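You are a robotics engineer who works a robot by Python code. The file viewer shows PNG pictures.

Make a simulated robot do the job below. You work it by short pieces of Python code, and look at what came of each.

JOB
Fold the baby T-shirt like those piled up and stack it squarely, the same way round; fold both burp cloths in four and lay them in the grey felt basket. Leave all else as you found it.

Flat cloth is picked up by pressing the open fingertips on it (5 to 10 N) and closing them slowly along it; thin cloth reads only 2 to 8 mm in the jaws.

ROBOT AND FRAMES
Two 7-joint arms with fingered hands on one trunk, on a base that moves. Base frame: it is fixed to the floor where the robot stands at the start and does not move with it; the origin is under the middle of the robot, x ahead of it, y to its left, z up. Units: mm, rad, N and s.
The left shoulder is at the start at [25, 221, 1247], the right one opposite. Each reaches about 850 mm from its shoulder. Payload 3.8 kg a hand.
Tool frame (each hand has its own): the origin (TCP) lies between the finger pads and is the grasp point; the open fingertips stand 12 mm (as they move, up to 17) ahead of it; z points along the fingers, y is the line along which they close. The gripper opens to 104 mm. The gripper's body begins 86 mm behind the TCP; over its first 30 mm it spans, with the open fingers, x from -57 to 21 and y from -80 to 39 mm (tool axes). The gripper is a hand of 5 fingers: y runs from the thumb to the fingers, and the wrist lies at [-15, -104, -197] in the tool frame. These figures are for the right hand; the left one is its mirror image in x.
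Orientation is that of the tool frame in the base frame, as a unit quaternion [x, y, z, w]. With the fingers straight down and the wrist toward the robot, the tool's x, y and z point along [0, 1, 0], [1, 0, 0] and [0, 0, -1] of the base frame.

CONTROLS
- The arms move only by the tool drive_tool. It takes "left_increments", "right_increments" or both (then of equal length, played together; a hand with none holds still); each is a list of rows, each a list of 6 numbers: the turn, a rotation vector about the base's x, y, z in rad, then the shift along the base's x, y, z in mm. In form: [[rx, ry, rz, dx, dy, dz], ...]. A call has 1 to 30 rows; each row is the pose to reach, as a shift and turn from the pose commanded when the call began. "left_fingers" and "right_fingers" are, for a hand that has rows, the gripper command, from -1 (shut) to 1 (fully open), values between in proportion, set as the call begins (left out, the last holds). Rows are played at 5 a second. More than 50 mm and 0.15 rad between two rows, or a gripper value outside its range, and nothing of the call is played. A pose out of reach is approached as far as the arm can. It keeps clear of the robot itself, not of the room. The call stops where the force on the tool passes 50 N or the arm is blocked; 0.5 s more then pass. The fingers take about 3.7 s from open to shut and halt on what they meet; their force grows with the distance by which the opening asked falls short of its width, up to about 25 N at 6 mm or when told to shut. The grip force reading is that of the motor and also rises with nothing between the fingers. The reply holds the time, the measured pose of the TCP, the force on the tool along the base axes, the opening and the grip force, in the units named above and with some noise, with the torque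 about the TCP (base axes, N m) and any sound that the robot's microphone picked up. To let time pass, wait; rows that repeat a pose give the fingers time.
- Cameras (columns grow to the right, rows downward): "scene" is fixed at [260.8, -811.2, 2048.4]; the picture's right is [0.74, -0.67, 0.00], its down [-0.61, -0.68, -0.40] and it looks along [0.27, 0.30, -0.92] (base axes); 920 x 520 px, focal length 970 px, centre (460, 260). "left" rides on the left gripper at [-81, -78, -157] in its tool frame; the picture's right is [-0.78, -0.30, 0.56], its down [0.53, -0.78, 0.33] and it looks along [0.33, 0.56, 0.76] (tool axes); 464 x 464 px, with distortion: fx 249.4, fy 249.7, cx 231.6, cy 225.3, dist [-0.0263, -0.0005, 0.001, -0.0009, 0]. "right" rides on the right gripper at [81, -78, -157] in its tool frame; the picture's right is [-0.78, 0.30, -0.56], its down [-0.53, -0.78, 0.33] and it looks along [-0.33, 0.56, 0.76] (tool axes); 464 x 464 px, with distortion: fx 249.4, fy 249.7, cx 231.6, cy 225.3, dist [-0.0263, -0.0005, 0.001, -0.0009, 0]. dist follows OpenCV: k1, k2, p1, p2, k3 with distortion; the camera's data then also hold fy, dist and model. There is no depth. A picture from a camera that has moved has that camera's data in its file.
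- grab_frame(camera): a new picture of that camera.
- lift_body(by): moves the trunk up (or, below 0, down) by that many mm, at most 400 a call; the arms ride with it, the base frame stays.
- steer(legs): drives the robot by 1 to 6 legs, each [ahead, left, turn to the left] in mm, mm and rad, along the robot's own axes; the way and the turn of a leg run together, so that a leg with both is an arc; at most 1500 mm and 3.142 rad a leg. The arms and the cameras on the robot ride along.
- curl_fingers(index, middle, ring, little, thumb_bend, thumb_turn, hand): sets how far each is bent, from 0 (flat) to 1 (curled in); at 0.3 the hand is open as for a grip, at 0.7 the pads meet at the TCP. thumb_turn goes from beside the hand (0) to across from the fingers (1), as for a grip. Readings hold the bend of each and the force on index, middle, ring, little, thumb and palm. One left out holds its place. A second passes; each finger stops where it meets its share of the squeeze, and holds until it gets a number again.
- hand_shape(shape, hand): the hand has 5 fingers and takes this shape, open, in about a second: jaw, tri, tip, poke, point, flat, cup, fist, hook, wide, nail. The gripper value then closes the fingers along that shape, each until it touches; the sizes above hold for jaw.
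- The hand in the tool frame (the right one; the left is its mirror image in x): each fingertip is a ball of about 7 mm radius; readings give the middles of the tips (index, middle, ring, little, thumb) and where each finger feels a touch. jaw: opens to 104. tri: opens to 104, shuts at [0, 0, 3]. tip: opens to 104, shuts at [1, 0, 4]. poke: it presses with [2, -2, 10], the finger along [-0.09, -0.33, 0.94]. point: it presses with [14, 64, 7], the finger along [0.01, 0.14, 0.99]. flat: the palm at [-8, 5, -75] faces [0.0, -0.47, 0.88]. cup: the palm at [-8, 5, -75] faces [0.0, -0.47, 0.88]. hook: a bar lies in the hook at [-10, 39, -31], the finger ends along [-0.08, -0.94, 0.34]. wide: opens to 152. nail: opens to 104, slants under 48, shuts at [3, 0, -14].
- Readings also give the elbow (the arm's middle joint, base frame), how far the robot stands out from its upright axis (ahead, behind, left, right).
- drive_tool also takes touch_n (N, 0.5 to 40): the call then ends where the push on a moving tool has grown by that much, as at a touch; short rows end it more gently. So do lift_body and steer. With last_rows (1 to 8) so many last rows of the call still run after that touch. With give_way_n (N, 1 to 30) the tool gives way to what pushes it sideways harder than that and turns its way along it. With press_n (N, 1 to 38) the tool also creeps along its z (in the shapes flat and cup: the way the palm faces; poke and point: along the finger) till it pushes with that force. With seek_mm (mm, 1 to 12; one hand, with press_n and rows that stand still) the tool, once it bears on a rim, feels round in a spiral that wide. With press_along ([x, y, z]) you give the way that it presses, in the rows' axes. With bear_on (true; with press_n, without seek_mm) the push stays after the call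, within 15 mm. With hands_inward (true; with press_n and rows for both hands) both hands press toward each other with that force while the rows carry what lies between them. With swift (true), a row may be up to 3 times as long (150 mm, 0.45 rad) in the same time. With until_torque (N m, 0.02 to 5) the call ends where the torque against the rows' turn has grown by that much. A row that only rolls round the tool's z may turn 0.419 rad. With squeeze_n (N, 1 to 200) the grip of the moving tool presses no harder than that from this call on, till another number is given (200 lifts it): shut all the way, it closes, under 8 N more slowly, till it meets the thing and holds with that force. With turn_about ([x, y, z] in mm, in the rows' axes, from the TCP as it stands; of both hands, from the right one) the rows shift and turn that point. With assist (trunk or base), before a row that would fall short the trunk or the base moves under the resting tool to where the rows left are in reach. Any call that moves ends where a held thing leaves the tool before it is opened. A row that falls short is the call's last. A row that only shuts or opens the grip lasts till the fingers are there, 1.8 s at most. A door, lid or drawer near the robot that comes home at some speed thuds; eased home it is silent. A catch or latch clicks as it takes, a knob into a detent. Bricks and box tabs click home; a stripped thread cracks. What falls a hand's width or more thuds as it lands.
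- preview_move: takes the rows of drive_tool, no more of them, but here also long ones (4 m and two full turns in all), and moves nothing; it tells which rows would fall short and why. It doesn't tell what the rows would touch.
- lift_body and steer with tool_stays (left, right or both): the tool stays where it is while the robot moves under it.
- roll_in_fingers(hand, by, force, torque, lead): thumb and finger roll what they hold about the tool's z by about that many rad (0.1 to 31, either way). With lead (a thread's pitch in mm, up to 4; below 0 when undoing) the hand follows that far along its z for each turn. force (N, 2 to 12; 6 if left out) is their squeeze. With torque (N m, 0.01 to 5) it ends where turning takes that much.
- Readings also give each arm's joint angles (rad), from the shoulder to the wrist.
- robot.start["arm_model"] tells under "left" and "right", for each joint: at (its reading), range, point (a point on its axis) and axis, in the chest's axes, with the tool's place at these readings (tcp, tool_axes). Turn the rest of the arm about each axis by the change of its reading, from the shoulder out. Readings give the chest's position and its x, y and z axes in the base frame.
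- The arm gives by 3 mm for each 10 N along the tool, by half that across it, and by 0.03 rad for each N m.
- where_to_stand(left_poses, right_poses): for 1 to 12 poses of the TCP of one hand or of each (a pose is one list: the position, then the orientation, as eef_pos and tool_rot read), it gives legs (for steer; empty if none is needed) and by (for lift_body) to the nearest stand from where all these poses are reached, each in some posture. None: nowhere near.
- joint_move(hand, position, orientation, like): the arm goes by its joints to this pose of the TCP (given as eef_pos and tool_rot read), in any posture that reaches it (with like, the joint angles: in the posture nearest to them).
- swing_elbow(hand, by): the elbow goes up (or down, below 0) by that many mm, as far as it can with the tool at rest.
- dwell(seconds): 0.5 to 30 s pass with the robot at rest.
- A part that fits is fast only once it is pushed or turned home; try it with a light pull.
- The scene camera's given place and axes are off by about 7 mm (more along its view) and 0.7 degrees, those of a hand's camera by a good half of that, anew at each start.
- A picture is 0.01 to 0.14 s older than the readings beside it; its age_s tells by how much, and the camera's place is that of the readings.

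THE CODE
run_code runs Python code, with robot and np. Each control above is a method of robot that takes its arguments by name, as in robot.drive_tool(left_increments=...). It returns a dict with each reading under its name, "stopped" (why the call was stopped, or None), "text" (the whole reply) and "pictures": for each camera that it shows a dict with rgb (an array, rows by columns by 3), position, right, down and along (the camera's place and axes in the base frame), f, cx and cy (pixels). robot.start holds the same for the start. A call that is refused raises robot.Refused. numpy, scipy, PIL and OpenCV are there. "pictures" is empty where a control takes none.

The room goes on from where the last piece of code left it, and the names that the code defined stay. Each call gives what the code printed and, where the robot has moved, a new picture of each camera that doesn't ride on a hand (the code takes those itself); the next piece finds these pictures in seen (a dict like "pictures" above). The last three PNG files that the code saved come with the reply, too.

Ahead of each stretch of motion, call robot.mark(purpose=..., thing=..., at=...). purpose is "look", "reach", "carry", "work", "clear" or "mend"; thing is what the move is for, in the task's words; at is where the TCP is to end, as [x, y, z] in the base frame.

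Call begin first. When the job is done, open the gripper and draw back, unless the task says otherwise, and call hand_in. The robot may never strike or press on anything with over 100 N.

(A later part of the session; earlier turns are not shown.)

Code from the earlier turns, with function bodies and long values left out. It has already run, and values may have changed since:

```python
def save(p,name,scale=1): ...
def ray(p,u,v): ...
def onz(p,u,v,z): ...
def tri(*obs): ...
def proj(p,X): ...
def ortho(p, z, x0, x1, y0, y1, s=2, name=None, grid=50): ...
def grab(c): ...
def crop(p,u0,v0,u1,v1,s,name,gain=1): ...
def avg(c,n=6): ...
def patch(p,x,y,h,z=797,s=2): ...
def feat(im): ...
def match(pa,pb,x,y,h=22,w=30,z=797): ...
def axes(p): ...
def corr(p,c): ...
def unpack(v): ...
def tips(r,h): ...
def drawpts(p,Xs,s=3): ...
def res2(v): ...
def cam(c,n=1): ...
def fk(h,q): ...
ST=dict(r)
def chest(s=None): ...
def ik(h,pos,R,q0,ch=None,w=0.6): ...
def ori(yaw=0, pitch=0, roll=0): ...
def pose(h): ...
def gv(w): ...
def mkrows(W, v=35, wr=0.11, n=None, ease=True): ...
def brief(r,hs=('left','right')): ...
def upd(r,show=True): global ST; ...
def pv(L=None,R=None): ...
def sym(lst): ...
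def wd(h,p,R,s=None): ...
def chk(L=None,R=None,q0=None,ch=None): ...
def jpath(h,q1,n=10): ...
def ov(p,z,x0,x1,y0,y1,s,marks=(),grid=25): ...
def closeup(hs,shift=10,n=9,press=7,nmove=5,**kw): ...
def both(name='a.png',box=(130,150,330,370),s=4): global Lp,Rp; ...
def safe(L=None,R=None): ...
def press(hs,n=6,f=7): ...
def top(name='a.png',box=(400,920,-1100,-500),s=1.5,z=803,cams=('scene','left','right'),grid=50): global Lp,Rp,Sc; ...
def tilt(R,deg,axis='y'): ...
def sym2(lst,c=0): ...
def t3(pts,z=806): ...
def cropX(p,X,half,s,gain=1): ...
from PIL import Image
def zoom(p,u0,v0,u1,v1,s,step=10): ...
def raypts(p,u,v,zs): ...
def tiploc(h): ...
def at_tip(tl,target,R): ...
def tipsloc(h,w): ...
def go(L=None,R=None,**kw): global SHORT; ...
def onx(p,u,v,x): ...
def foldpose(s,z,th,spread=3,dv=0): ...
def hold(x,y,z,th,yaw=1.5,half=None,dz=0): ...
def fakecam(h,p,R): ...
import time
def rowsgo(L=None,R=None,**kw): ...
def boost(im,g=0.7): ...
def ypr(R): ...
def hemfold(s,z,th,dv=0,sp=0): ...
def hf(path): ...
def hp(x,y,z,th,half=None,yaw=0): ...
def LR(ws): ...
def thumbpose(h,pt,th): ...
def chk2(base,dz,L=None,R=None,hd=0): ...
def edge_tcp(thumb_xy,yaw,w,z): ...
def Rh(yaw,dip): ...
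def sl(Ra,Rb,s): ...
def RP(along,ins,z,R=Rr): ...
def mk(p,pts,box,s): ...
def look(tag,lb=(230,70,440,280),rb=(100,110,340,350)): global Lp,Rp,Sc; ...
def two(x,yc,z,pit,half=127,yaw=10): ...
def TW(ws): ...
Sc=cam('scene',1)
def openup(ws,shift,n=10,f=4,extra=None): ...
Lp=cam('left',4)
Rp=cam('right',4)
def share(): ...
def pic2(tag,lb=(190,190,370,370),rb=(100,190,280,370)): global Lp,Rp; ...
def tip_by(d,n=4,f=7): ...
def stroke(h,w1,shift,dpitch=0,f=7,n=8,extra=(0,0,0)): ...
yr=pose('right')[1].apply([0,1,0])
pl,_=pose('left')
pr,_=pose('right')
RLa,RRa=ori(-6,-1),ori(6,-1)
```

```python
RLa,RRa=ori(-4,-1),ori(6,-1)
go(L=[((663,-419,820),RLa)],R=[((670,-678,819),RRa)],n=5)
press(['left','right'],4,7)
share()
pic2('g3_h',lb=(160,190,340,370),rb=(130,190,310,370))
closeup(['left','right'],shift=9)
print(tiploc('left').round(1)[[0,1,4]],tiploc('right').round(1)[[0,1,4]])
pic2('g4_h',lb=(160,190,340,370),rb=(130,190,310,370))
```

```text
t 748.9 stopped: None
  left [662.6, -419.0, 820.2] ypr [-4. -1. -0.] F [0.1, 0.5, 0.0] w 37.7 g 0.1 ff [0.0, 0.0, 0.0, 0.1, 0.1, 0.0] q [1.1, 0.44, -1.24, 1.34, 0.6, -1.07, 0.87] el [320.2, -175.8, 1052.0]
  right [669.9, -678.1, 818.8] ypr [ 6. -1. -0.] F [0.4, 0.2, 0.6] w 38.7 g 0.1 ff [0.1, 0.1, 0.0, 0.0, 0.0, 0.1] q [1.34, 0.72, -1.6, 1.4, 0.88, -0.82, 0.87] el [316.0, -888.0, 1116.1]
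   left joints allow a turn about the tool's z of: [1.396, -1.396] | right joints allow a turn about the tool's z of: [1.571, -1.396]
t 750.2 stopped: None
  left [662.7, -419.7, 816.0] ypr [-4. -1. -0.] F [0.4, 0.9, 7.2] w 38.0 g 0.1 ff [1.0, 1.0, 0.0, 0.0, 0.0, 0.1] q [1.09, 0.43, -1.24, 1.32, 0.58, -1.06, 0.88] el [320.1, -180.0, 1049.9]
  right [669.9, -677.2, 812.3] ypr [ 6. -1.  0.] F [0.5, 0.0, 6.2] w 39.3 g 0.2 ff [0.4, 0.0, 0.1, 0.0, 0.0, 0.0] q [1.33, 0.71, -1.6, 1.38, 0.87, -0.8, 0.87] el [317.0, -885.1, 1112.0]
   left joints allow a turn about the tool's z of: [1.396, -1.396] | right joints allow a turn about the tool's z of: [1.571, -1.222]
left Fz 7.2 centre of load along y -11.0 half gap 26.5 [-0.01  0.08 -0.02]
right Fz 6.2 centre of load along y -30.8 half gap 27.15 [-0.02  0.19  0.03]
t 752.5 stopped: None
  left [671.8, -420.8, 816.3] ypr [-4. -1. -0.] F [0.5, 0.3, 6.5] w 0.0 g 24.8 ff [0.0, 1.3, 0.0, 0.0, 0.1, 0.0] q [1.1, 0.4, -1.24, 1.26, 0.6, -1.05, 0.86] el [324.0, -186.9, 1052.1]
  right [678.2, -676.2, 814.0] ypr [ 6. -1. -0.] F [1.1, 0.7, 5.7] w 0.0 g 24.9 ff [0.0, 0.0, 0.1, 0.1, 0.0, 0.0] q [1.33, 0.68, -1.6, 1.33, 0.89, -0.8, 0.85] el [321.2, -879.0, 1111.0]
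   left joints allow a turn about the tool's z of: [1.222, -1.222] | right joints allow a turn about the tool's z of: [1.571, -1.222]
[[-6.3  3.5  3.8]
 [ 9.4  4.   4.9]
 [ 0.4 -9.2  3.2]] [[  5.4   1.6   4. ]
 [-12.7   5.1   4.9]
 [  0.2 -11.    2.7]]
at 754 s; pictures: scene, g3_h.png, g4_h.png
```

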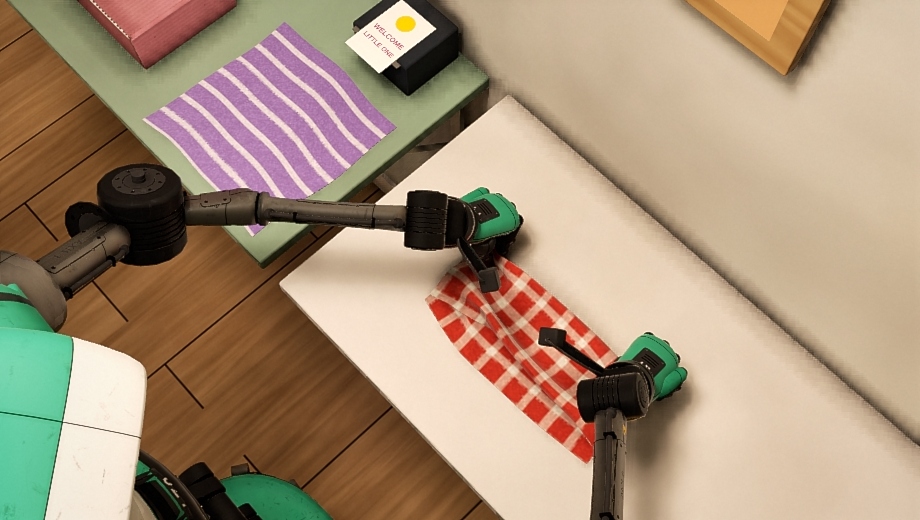

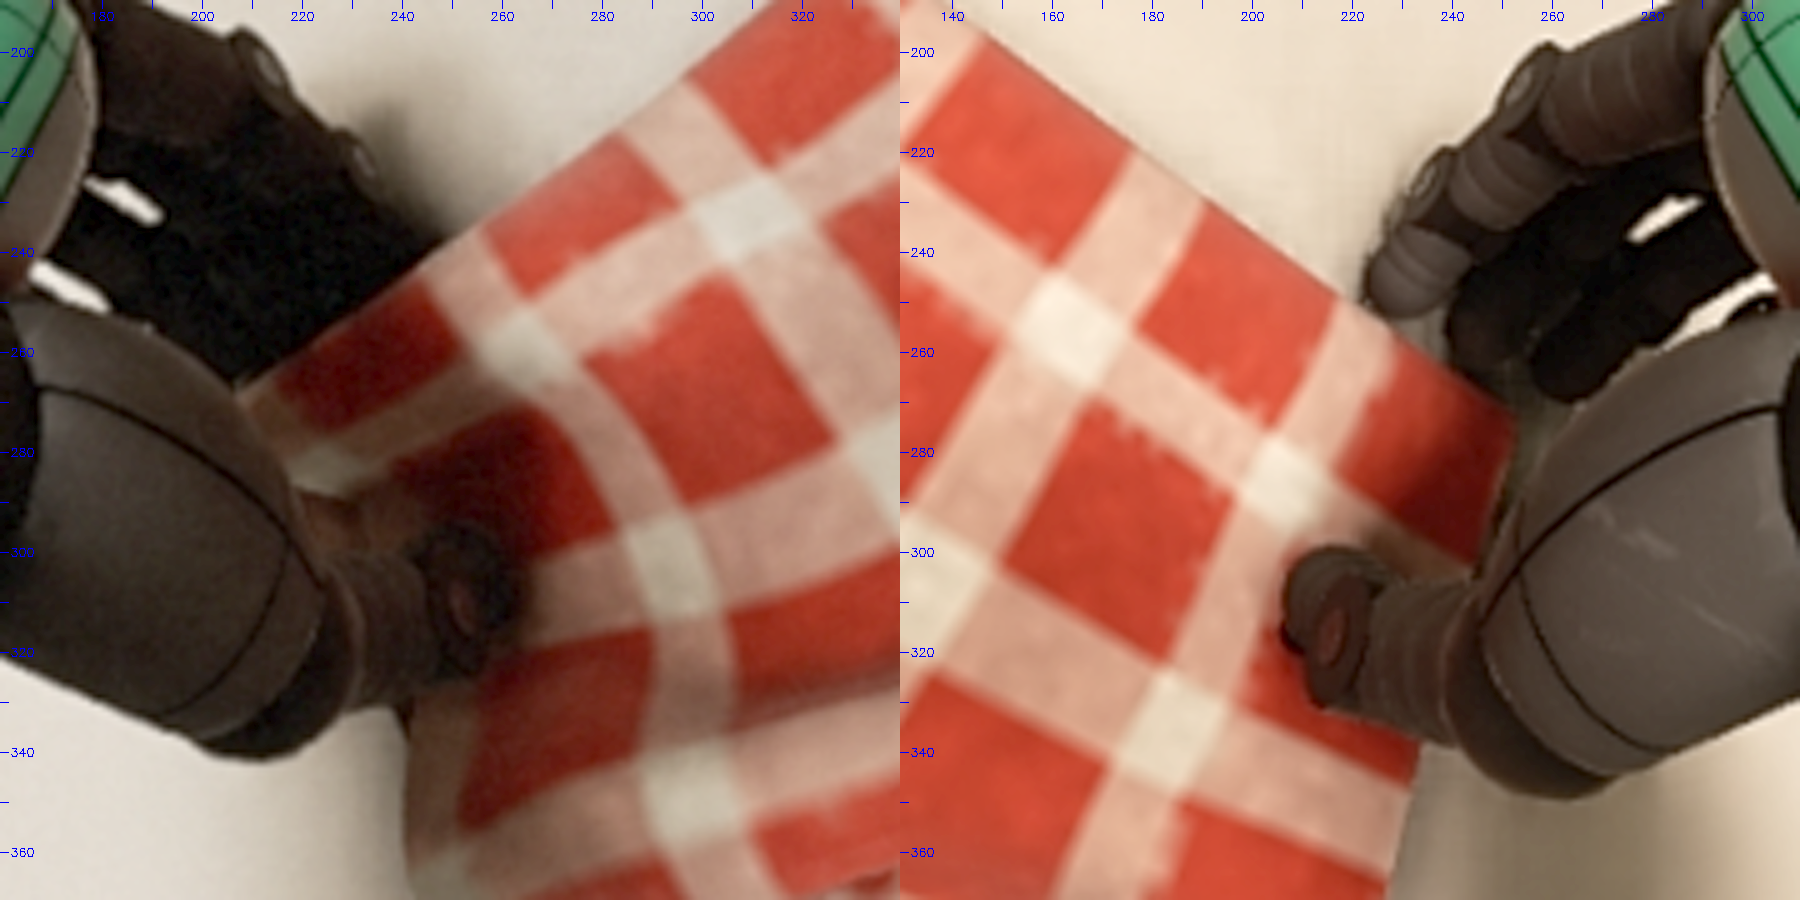

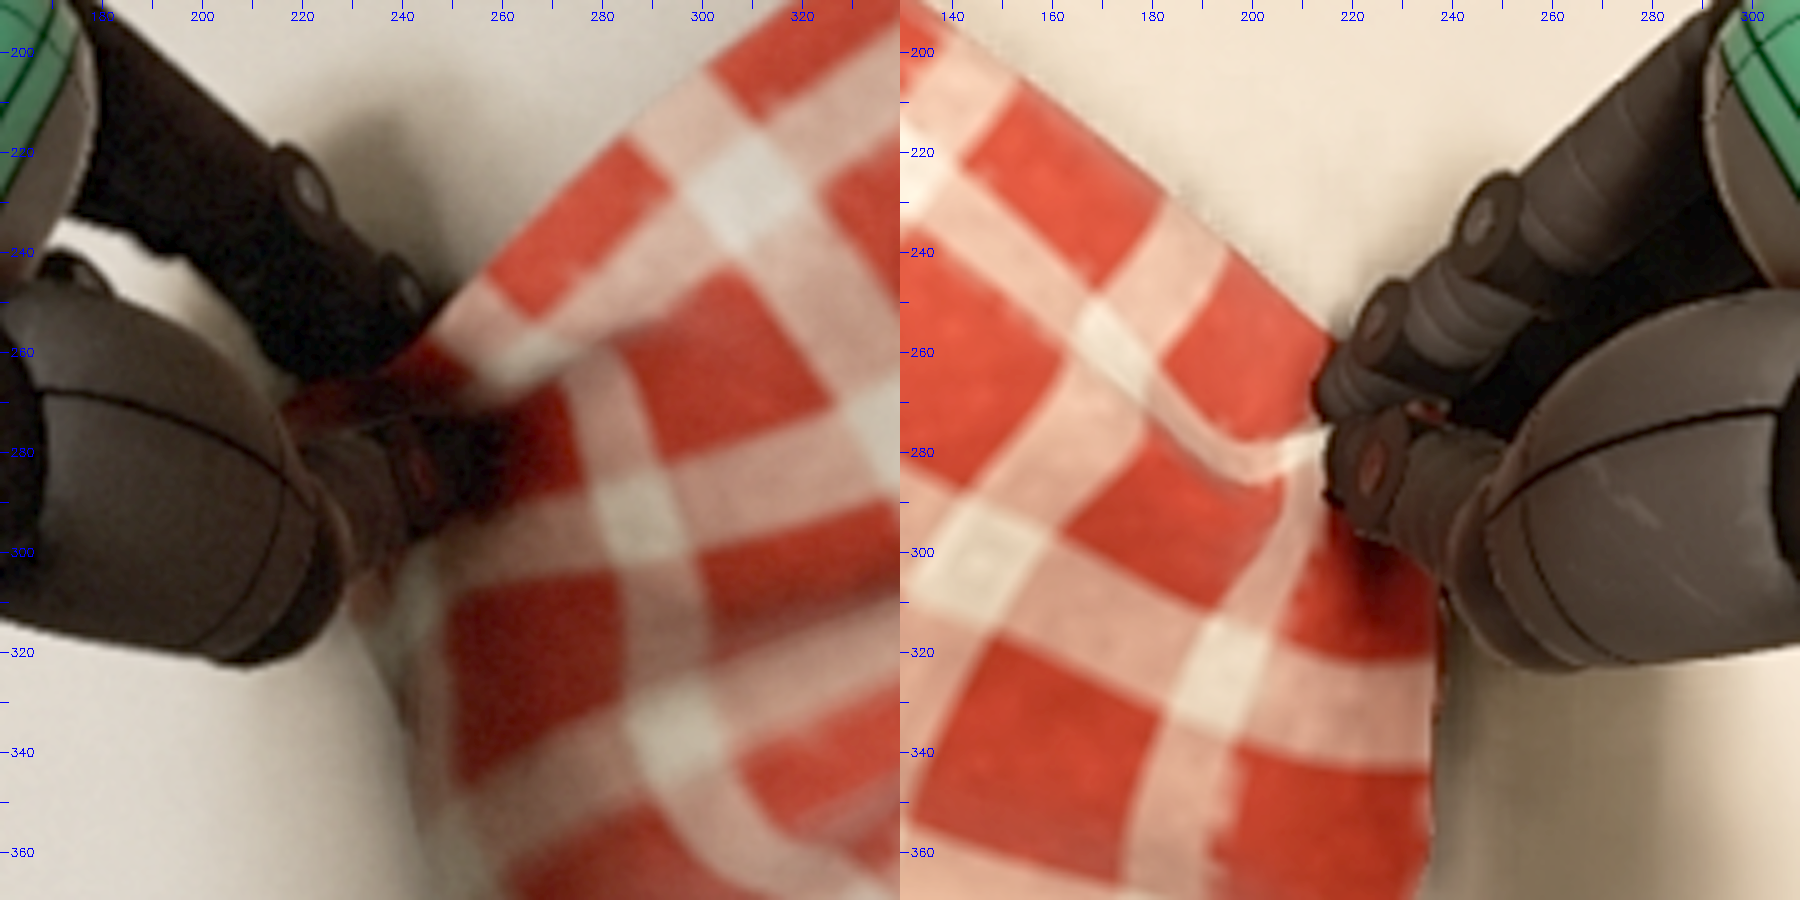

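```python
robot.mark(purpose='mend',thing='red burp cloth, hang by the fold',at=[520,-421,975])
def TW2(ws,half=128,yc=-548.5): 
    return dict(L=[((x-3,yc+half,z),ori(-4,p)) for x,z,p in ws],R=[((x+3,yc-half,z),ori(6,p)) for x,z,p in ws])
W=TW2([(674,836,-1),(660,890,0),(620,950,0),(560,975,0),(500,975,0)])
if safe(**W): go(**W,n=17)
print(tiploc('left').round(1)[[0,1,4]],tiploc('right').round(1)[[0,1,4]])
time.sleep(0.8)
Lp=cam('left',1);Rp=cam('right',1);Sc=cam('scene',1)
Image.fromarray(np.hstack([Lp['rgb'],Rp['rgb']])).resize((1856,928),Image.LANCZOS).save('g5_h.png')
Image.fromarray(zoom(Sc,340,235,620,500,4)).save('g5_s.png')
```

```text
t 757.6 stopped: None
  left [497.8, -420.3, 974.8] ypr [-4.  0. -0.] F [-0.2, 0.6, -0.3] w 0.0 g 24.7 ff [0.0, 0.0, 0.1, 0.1, 0.0, 0.1] q [1.15, 0.74, -1.12, 2.2, 0.7, -1.61, 1.15] el [289.0, -97.1, 1088.1]
  right [503.9, -676.6, 973.5] ypr [6. 0. 0.] F [0.7, 0.1, 0.1] w 0.0 g 24.6 ff [0.1, 0.0, 0.0, 0.1, 0.1, 0.0] q [1.52, 1.2, -1.49, 2.28, 0.94, -1.22, 1.08] el [222.9, -979.9, 1175.0]
   left joints allow a turn about the tool's z of: [4.014, -1.745] | right joints allow a turn about the tool's z of: [1.92, -3.84]
[[-6.3  3.5  3.8]
 [ 5.7  4.1  4.4]
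 [ 0.4 -9.2  3.2]] [[  7.3   3.8   4.8]
 [-12.4   0.2   2.4]
 [  1.2  -5.    2. ]]
at 759 s; pictures: scene, g5_h.png, g5_s.png
```

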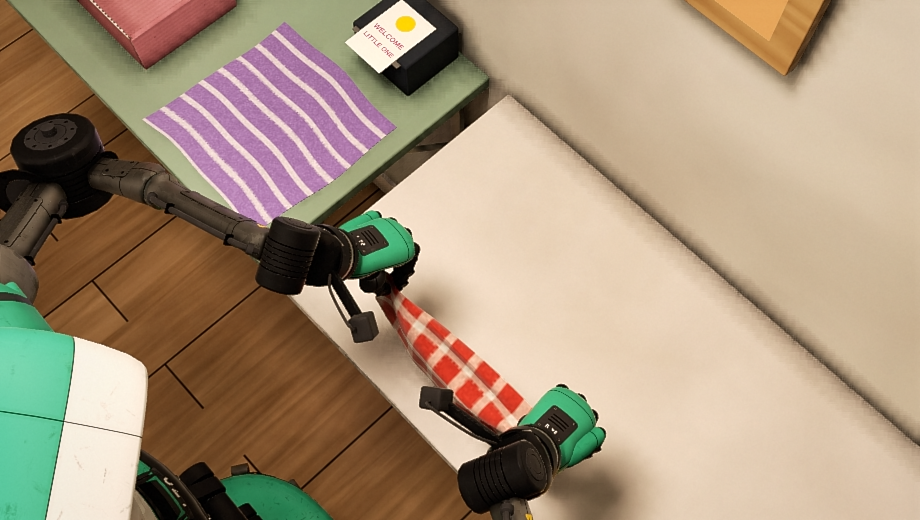

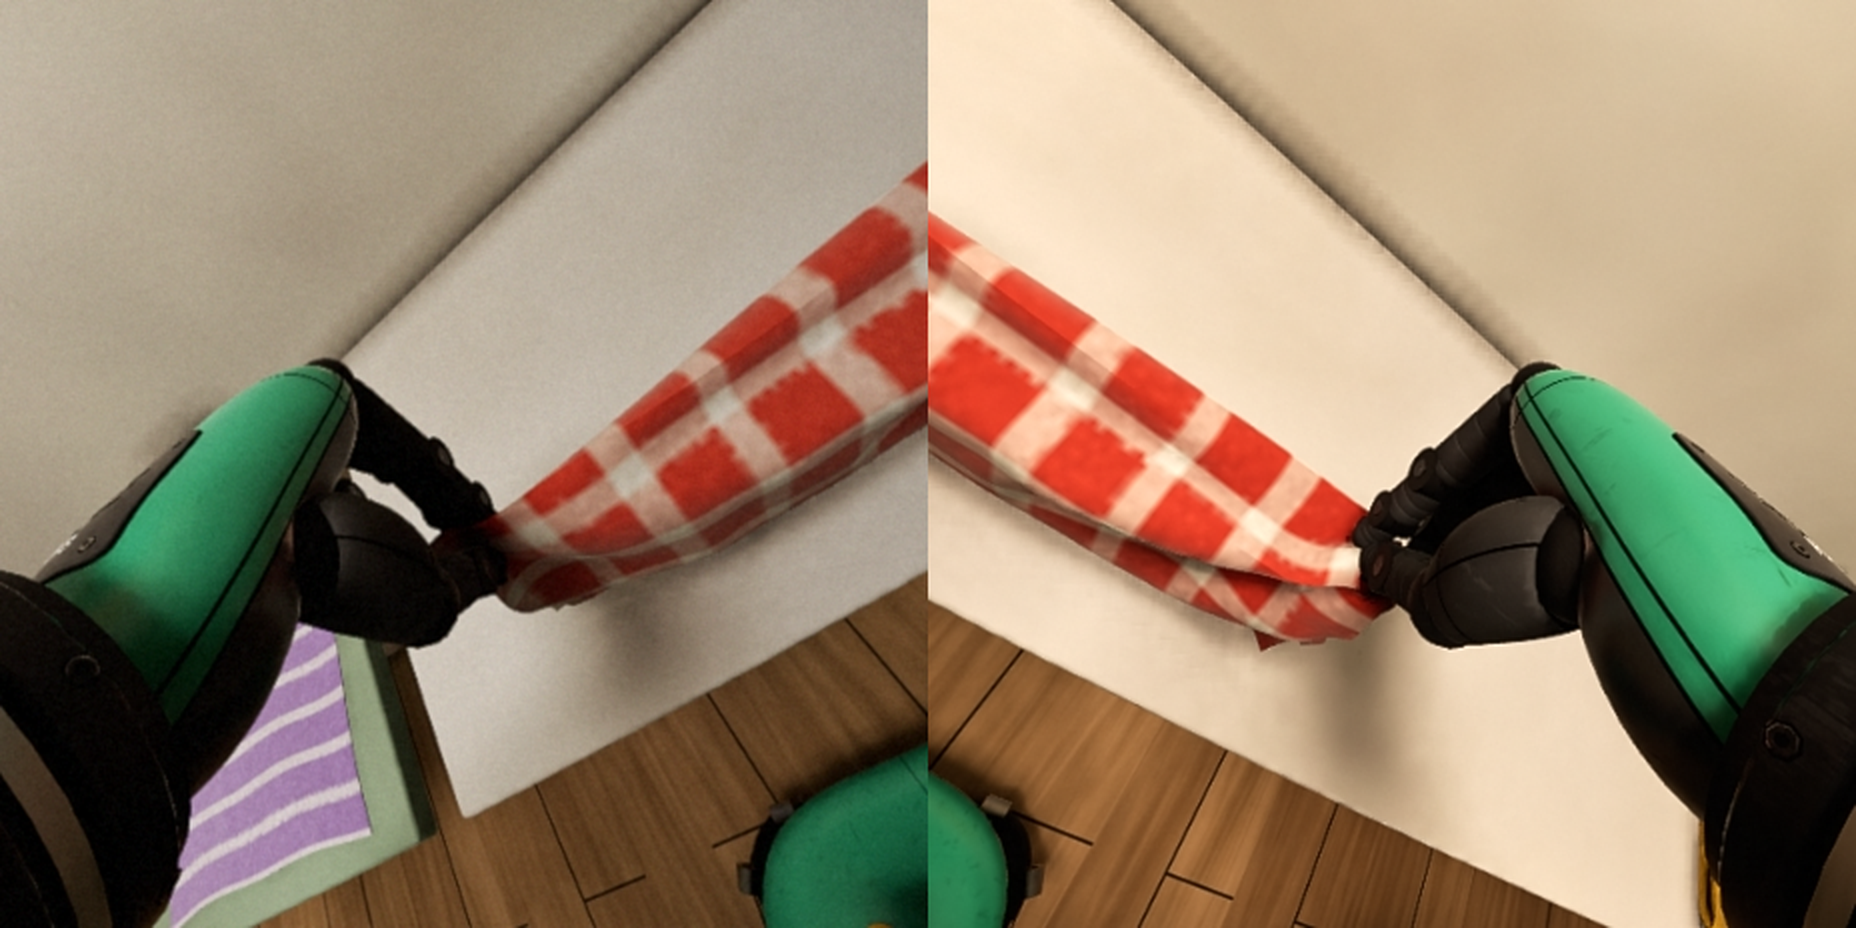

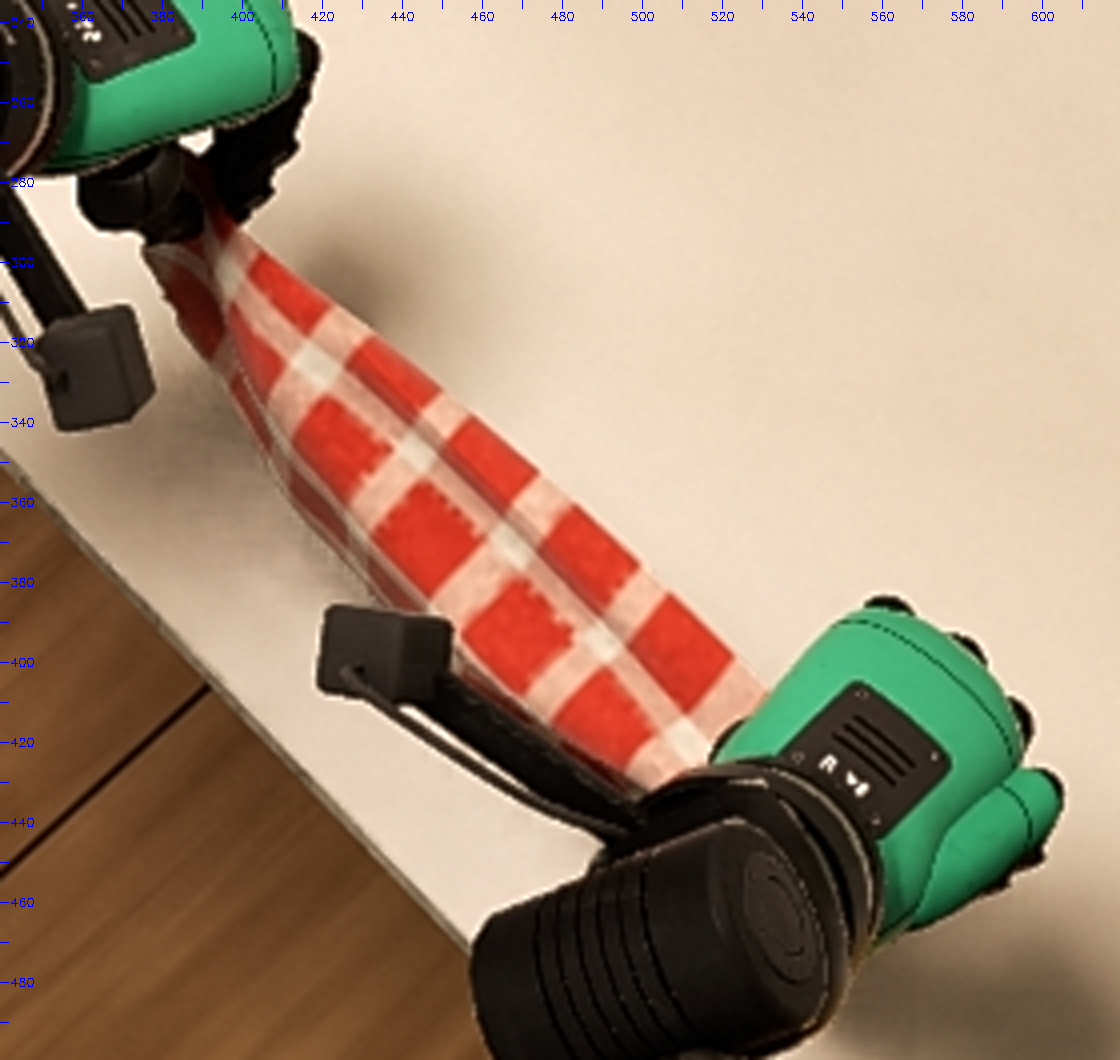

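```python
robot.mark(purpose='work',thing='red burp cloth, lay the half fold down',at=[620,-421,842])
W=TW2([(462,962,-6),(440,935,-12),(475,908,-10),(550,872,-4),(622,842,0)])
if safe(**W): go(**W,n=18)
print(tiploc('left').round(1)[[0,1,4]],tiploc('right').round(1)[[0,1,4]])
top('g6_top.png', box=(420,700,-740,-360), s=1.65)
Image.fromarray(np.hstack([Lp['rgb'],Rp['rgb']])).resize((1856,928),Image.LANCZOS).save('g6_h.png')
Image.fromarray(zoom(Sc,350,245,630,515,4)).save('g6_s.png')
```

```text
t 763.2 stopped: None
  left [619.7, -420.7, 841.8] ypr [-4. -0. -0.] F [0.0, 0.2, -0.4] w 0.0 g 25.0 ff [0.0, 0.0, 0.0, 0.0, 0.0, 0.1] q [1.06, 0.55, -1.22, 1.6, 0.54, -1.18, 0.97] el [302.8, -147.1, 1049.9]
  right [625.4, -676.3, 841.4] ypr [ 6. -0. -0.] F [0.6, 0.3, -0.2] w 0.0 g 25.4 ff [0.0, 0.1, 0.0, 0.1, 0.1, 0.0] q [1.35, 0.86, -1.6, 1.66, 0.79, -0.9, 0.99] el [292.1, -919.8, 1125.9]
   left joints allow a turn about the tool's z of: [1.92, -1.745] | right joints allow a turn about the tool's z of: [2.269, -1.92]
[[-6.3  3.5  3.8]
 [ 5.7  4.1  4.4]
 [ 0.4 -9.2  3.2]] [[  7.3   3.8   4.8]
 [-12.4   0.2   2.4]
 [  0.8  -3.7   1.5]]
at 763 s; pictures: scene, g6_top.png, g6_h.png, g6_s.png
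```

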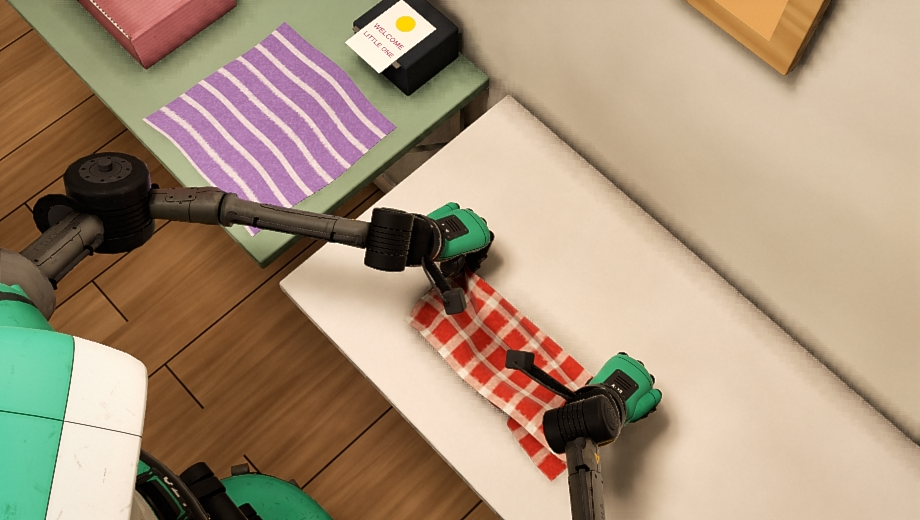

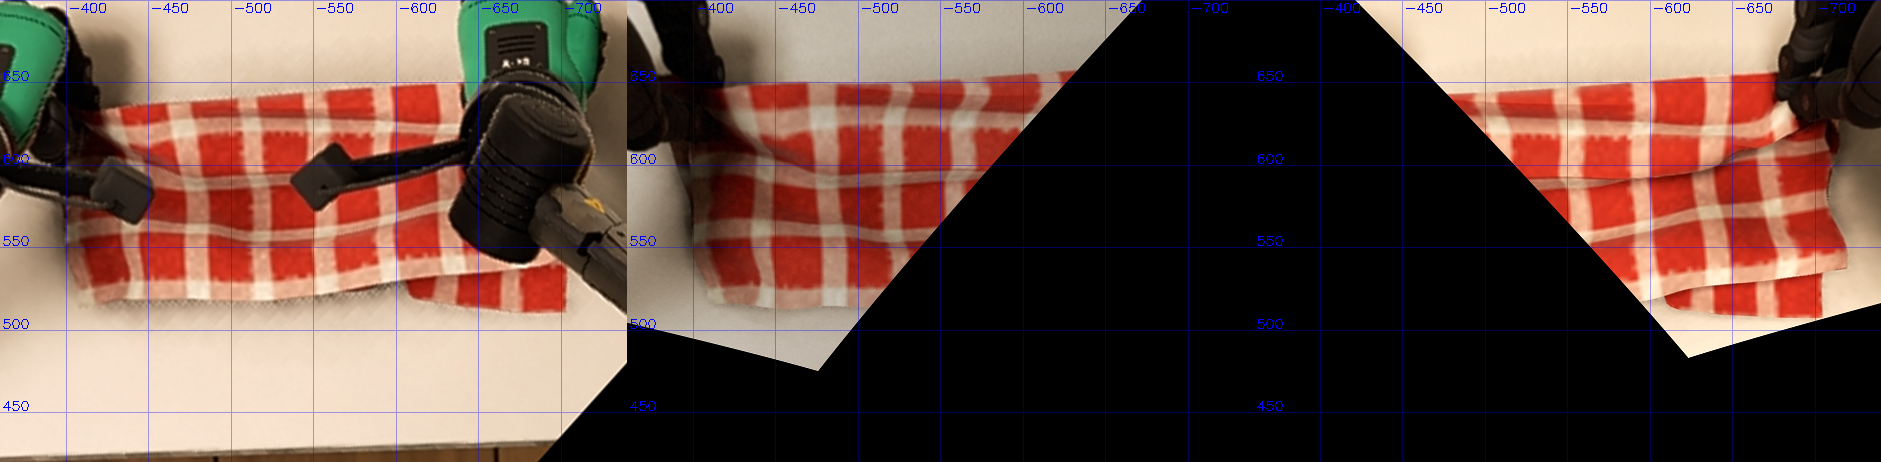

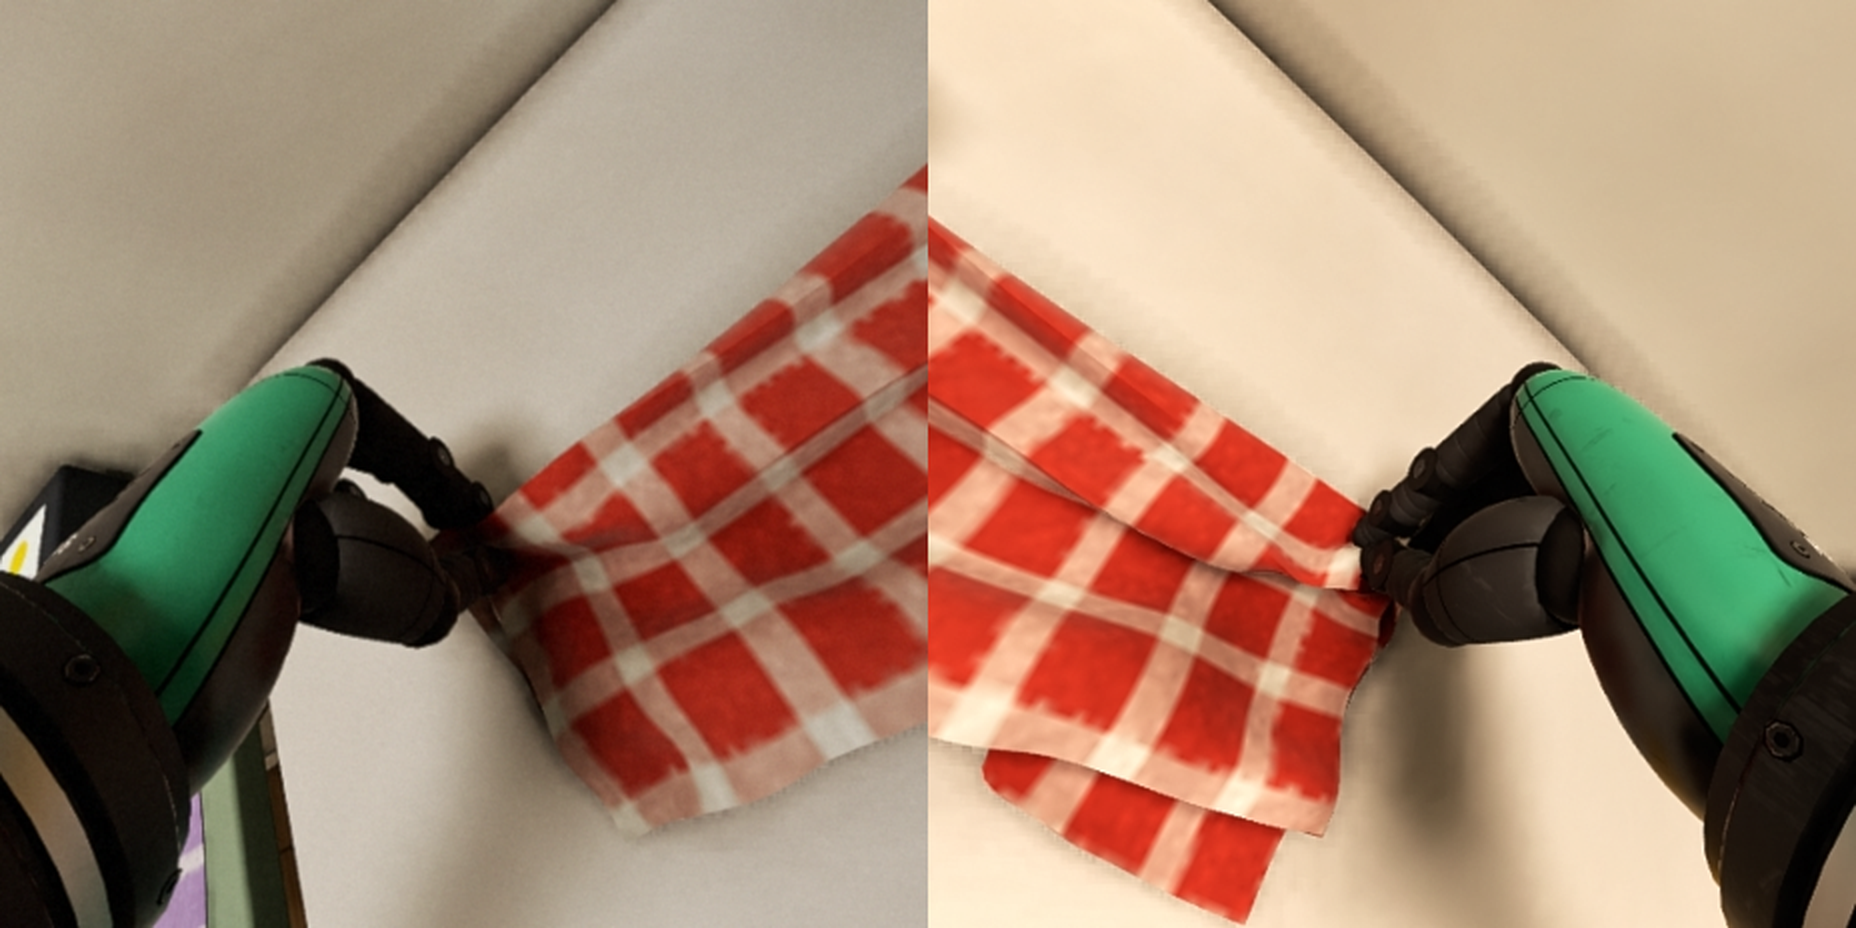

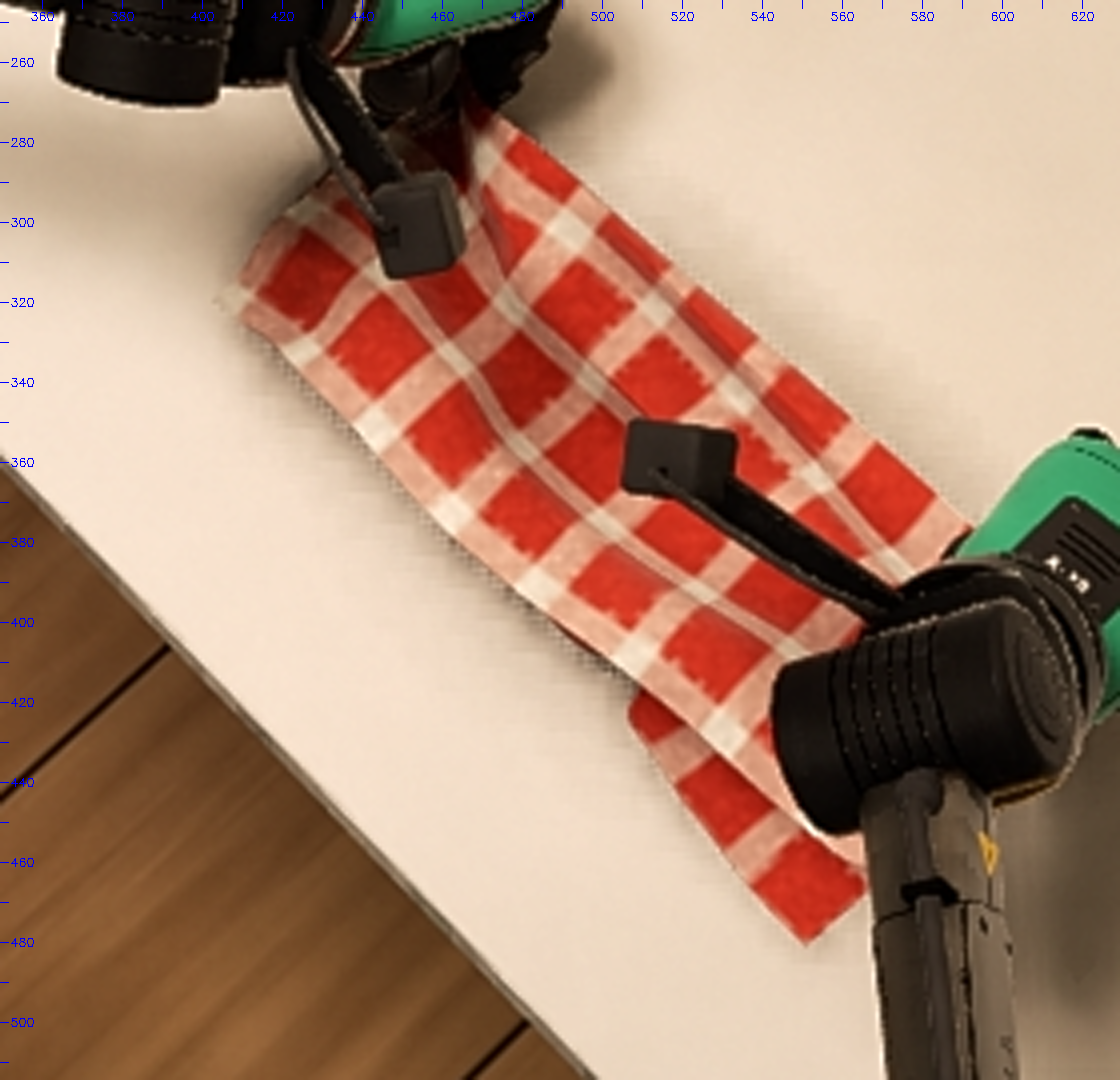

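```python
robot.mark(purpose='mend',thing='red burp cloth, draw it over the table edge',at=[585,-421,842])
W=TW2([(600,885,-4),(530,948,-10),(440,955,-15),(402,925,-17),(398,885,-17)])
W3=TW2([(440,868,-13),(520,855,-6),(585,842,0)])
if safe(L=W['L']+W3['L'],R=W['R']+W3['R']): go(**W,n=19)
print(tiploc('left').round(1)[[0,1,4]],tiploc('right').round(1)[[0,1,4]])
Lp=cam('left',1);Rp=cam('right',1);Sc=cam('scene',1)
Image.fromarray(np.hstack([Lp['rgb'],Rp['rgb']])).resize((1856,928),Image.LANCZOS).save('g7_h.png')
```

```text
t 767.4 stopped: None
  left [395.0, -420.6, 884.2] ypr [ -4. -17.   0.] F [-0.3, -0.1, 0.2] w 0.0 g 24.8 ff [0.0, 0.0, 0.1, 0.0, 0.0, 0.1] q [0.97, 0.78, -1.21, 2.29, 0.77, -1.66, 1.25] el [261.9, -92.0, 1054.9]
  right [400.6, -675.8, 885.7] ypr [  6. -17.   0.] F [0.5, 1.1, -0.2] w 0.0 g 24.9 ff [0.0, 0.0, 0.0, 0.0, 0.0, 0.0] q [1.39, 1.23, -1.6, 2.38, 0.97, -1.28, 1.15] el [209.9, -984.8, 1158.0]
   left joints allow a turn about the tool's z of: [4.189, -1.745] | right joints allow a turn about the tool's z of: [1.92, -4.014]
[[-6.3  3.5  3.8]
 [ 5.7  4.1  4.4]
 [ 0.5 -8.8  2.1]] [[  7.7   5.    5.3]
 [-12.4   0.2   2.4]
 [  1.7  -3.    1.2]]
at 768 s; pictures: scene, g7_h.png
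```

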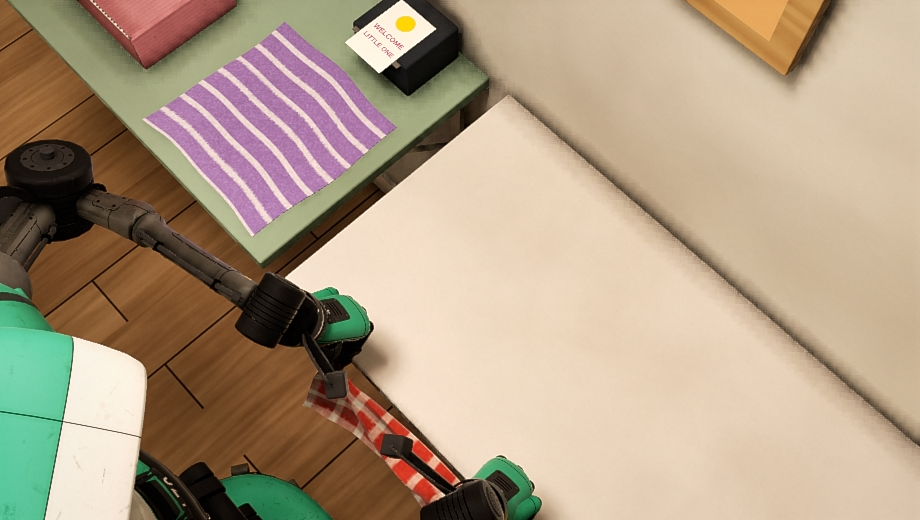

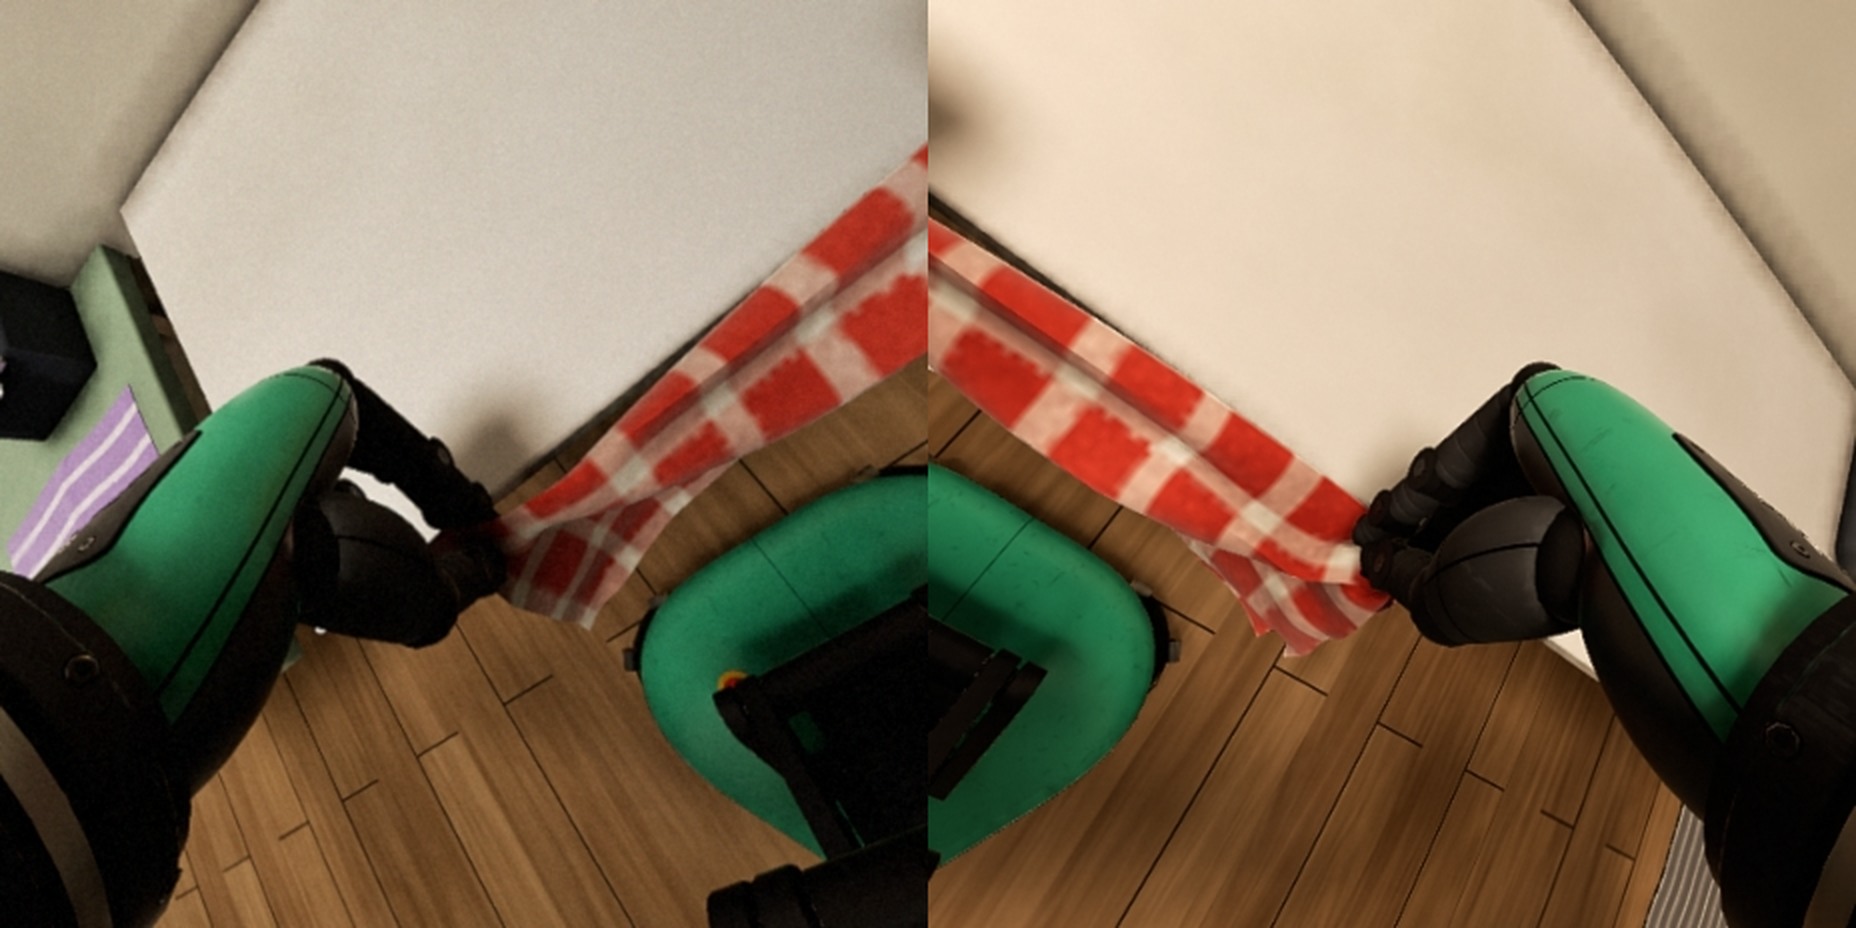

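```python
robot.mark(purpose='work',thing='red burp cloth, lay the half fold down',at=[585,-421,838])
W3=TW2([(410,868,-15),(455,858,-10),(520,848,-5),(585,838,0)])
if safe(**W3): go(**W3,n=13)
print(tiploc('left').round(1)[[0,1,4]],tiploc('right').round(1)[[0,1,4]])
top('g8_top.png', box=(400,680,-740,-360), s=1.65)
Image.fromarray(np.hstack([Lp['rgb'],Rp['rgb']])).resize((1856,928),Image.LANCZOS).save('g8_h.png')
Image.fromarray(zoom(Sc,330,250,610,520,4)).save('g8_s.png')
```

```text
t 771.5 stopped: None
  left [581.5, -420.2, 838.3] ypr [-4.  0. -0.] F [0.0, 0.3, -0.3] w 0.0 g 24.4 ff [0.1, 0.0, 0.1, 0.0, 0.1, 0.1] q [1.03, 0.63, -1.26, 1.76, 0.51, -1.23, 1.07] el [290.0, -127.0, 1049.0]
  right [588.7, -677.5, 837.7] ypr [ 6. -0. -0.] F [0.5, 0.4, 0.3] w 0.0 g 25.1 ff [0.0, 0.1, 0.0, 0.0, 0.0, 0.1] q [1.36, 0.94, -1.65, 1.82, 0.72, -0.93, 1.09] el [276.0, -937.0, 1130.0]
   left joints allow a turn about the tool's z of: [2.443, -2.269] | right joints allow a turn about the tool's z of: [2.618, -2.618]
[[-6.3  3.5  3.8]
 [ 5.7  4.1  4.4]
 [ 0.5 -8.8  2.1]] [[  7.7   5.    5.3]
 [-12.4   0.2   2.4]
 [  2.2  -3.5   1.8]]
at 772 s; pictures: scene, g8_top.png, g8_h.png, g8_s.png
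```

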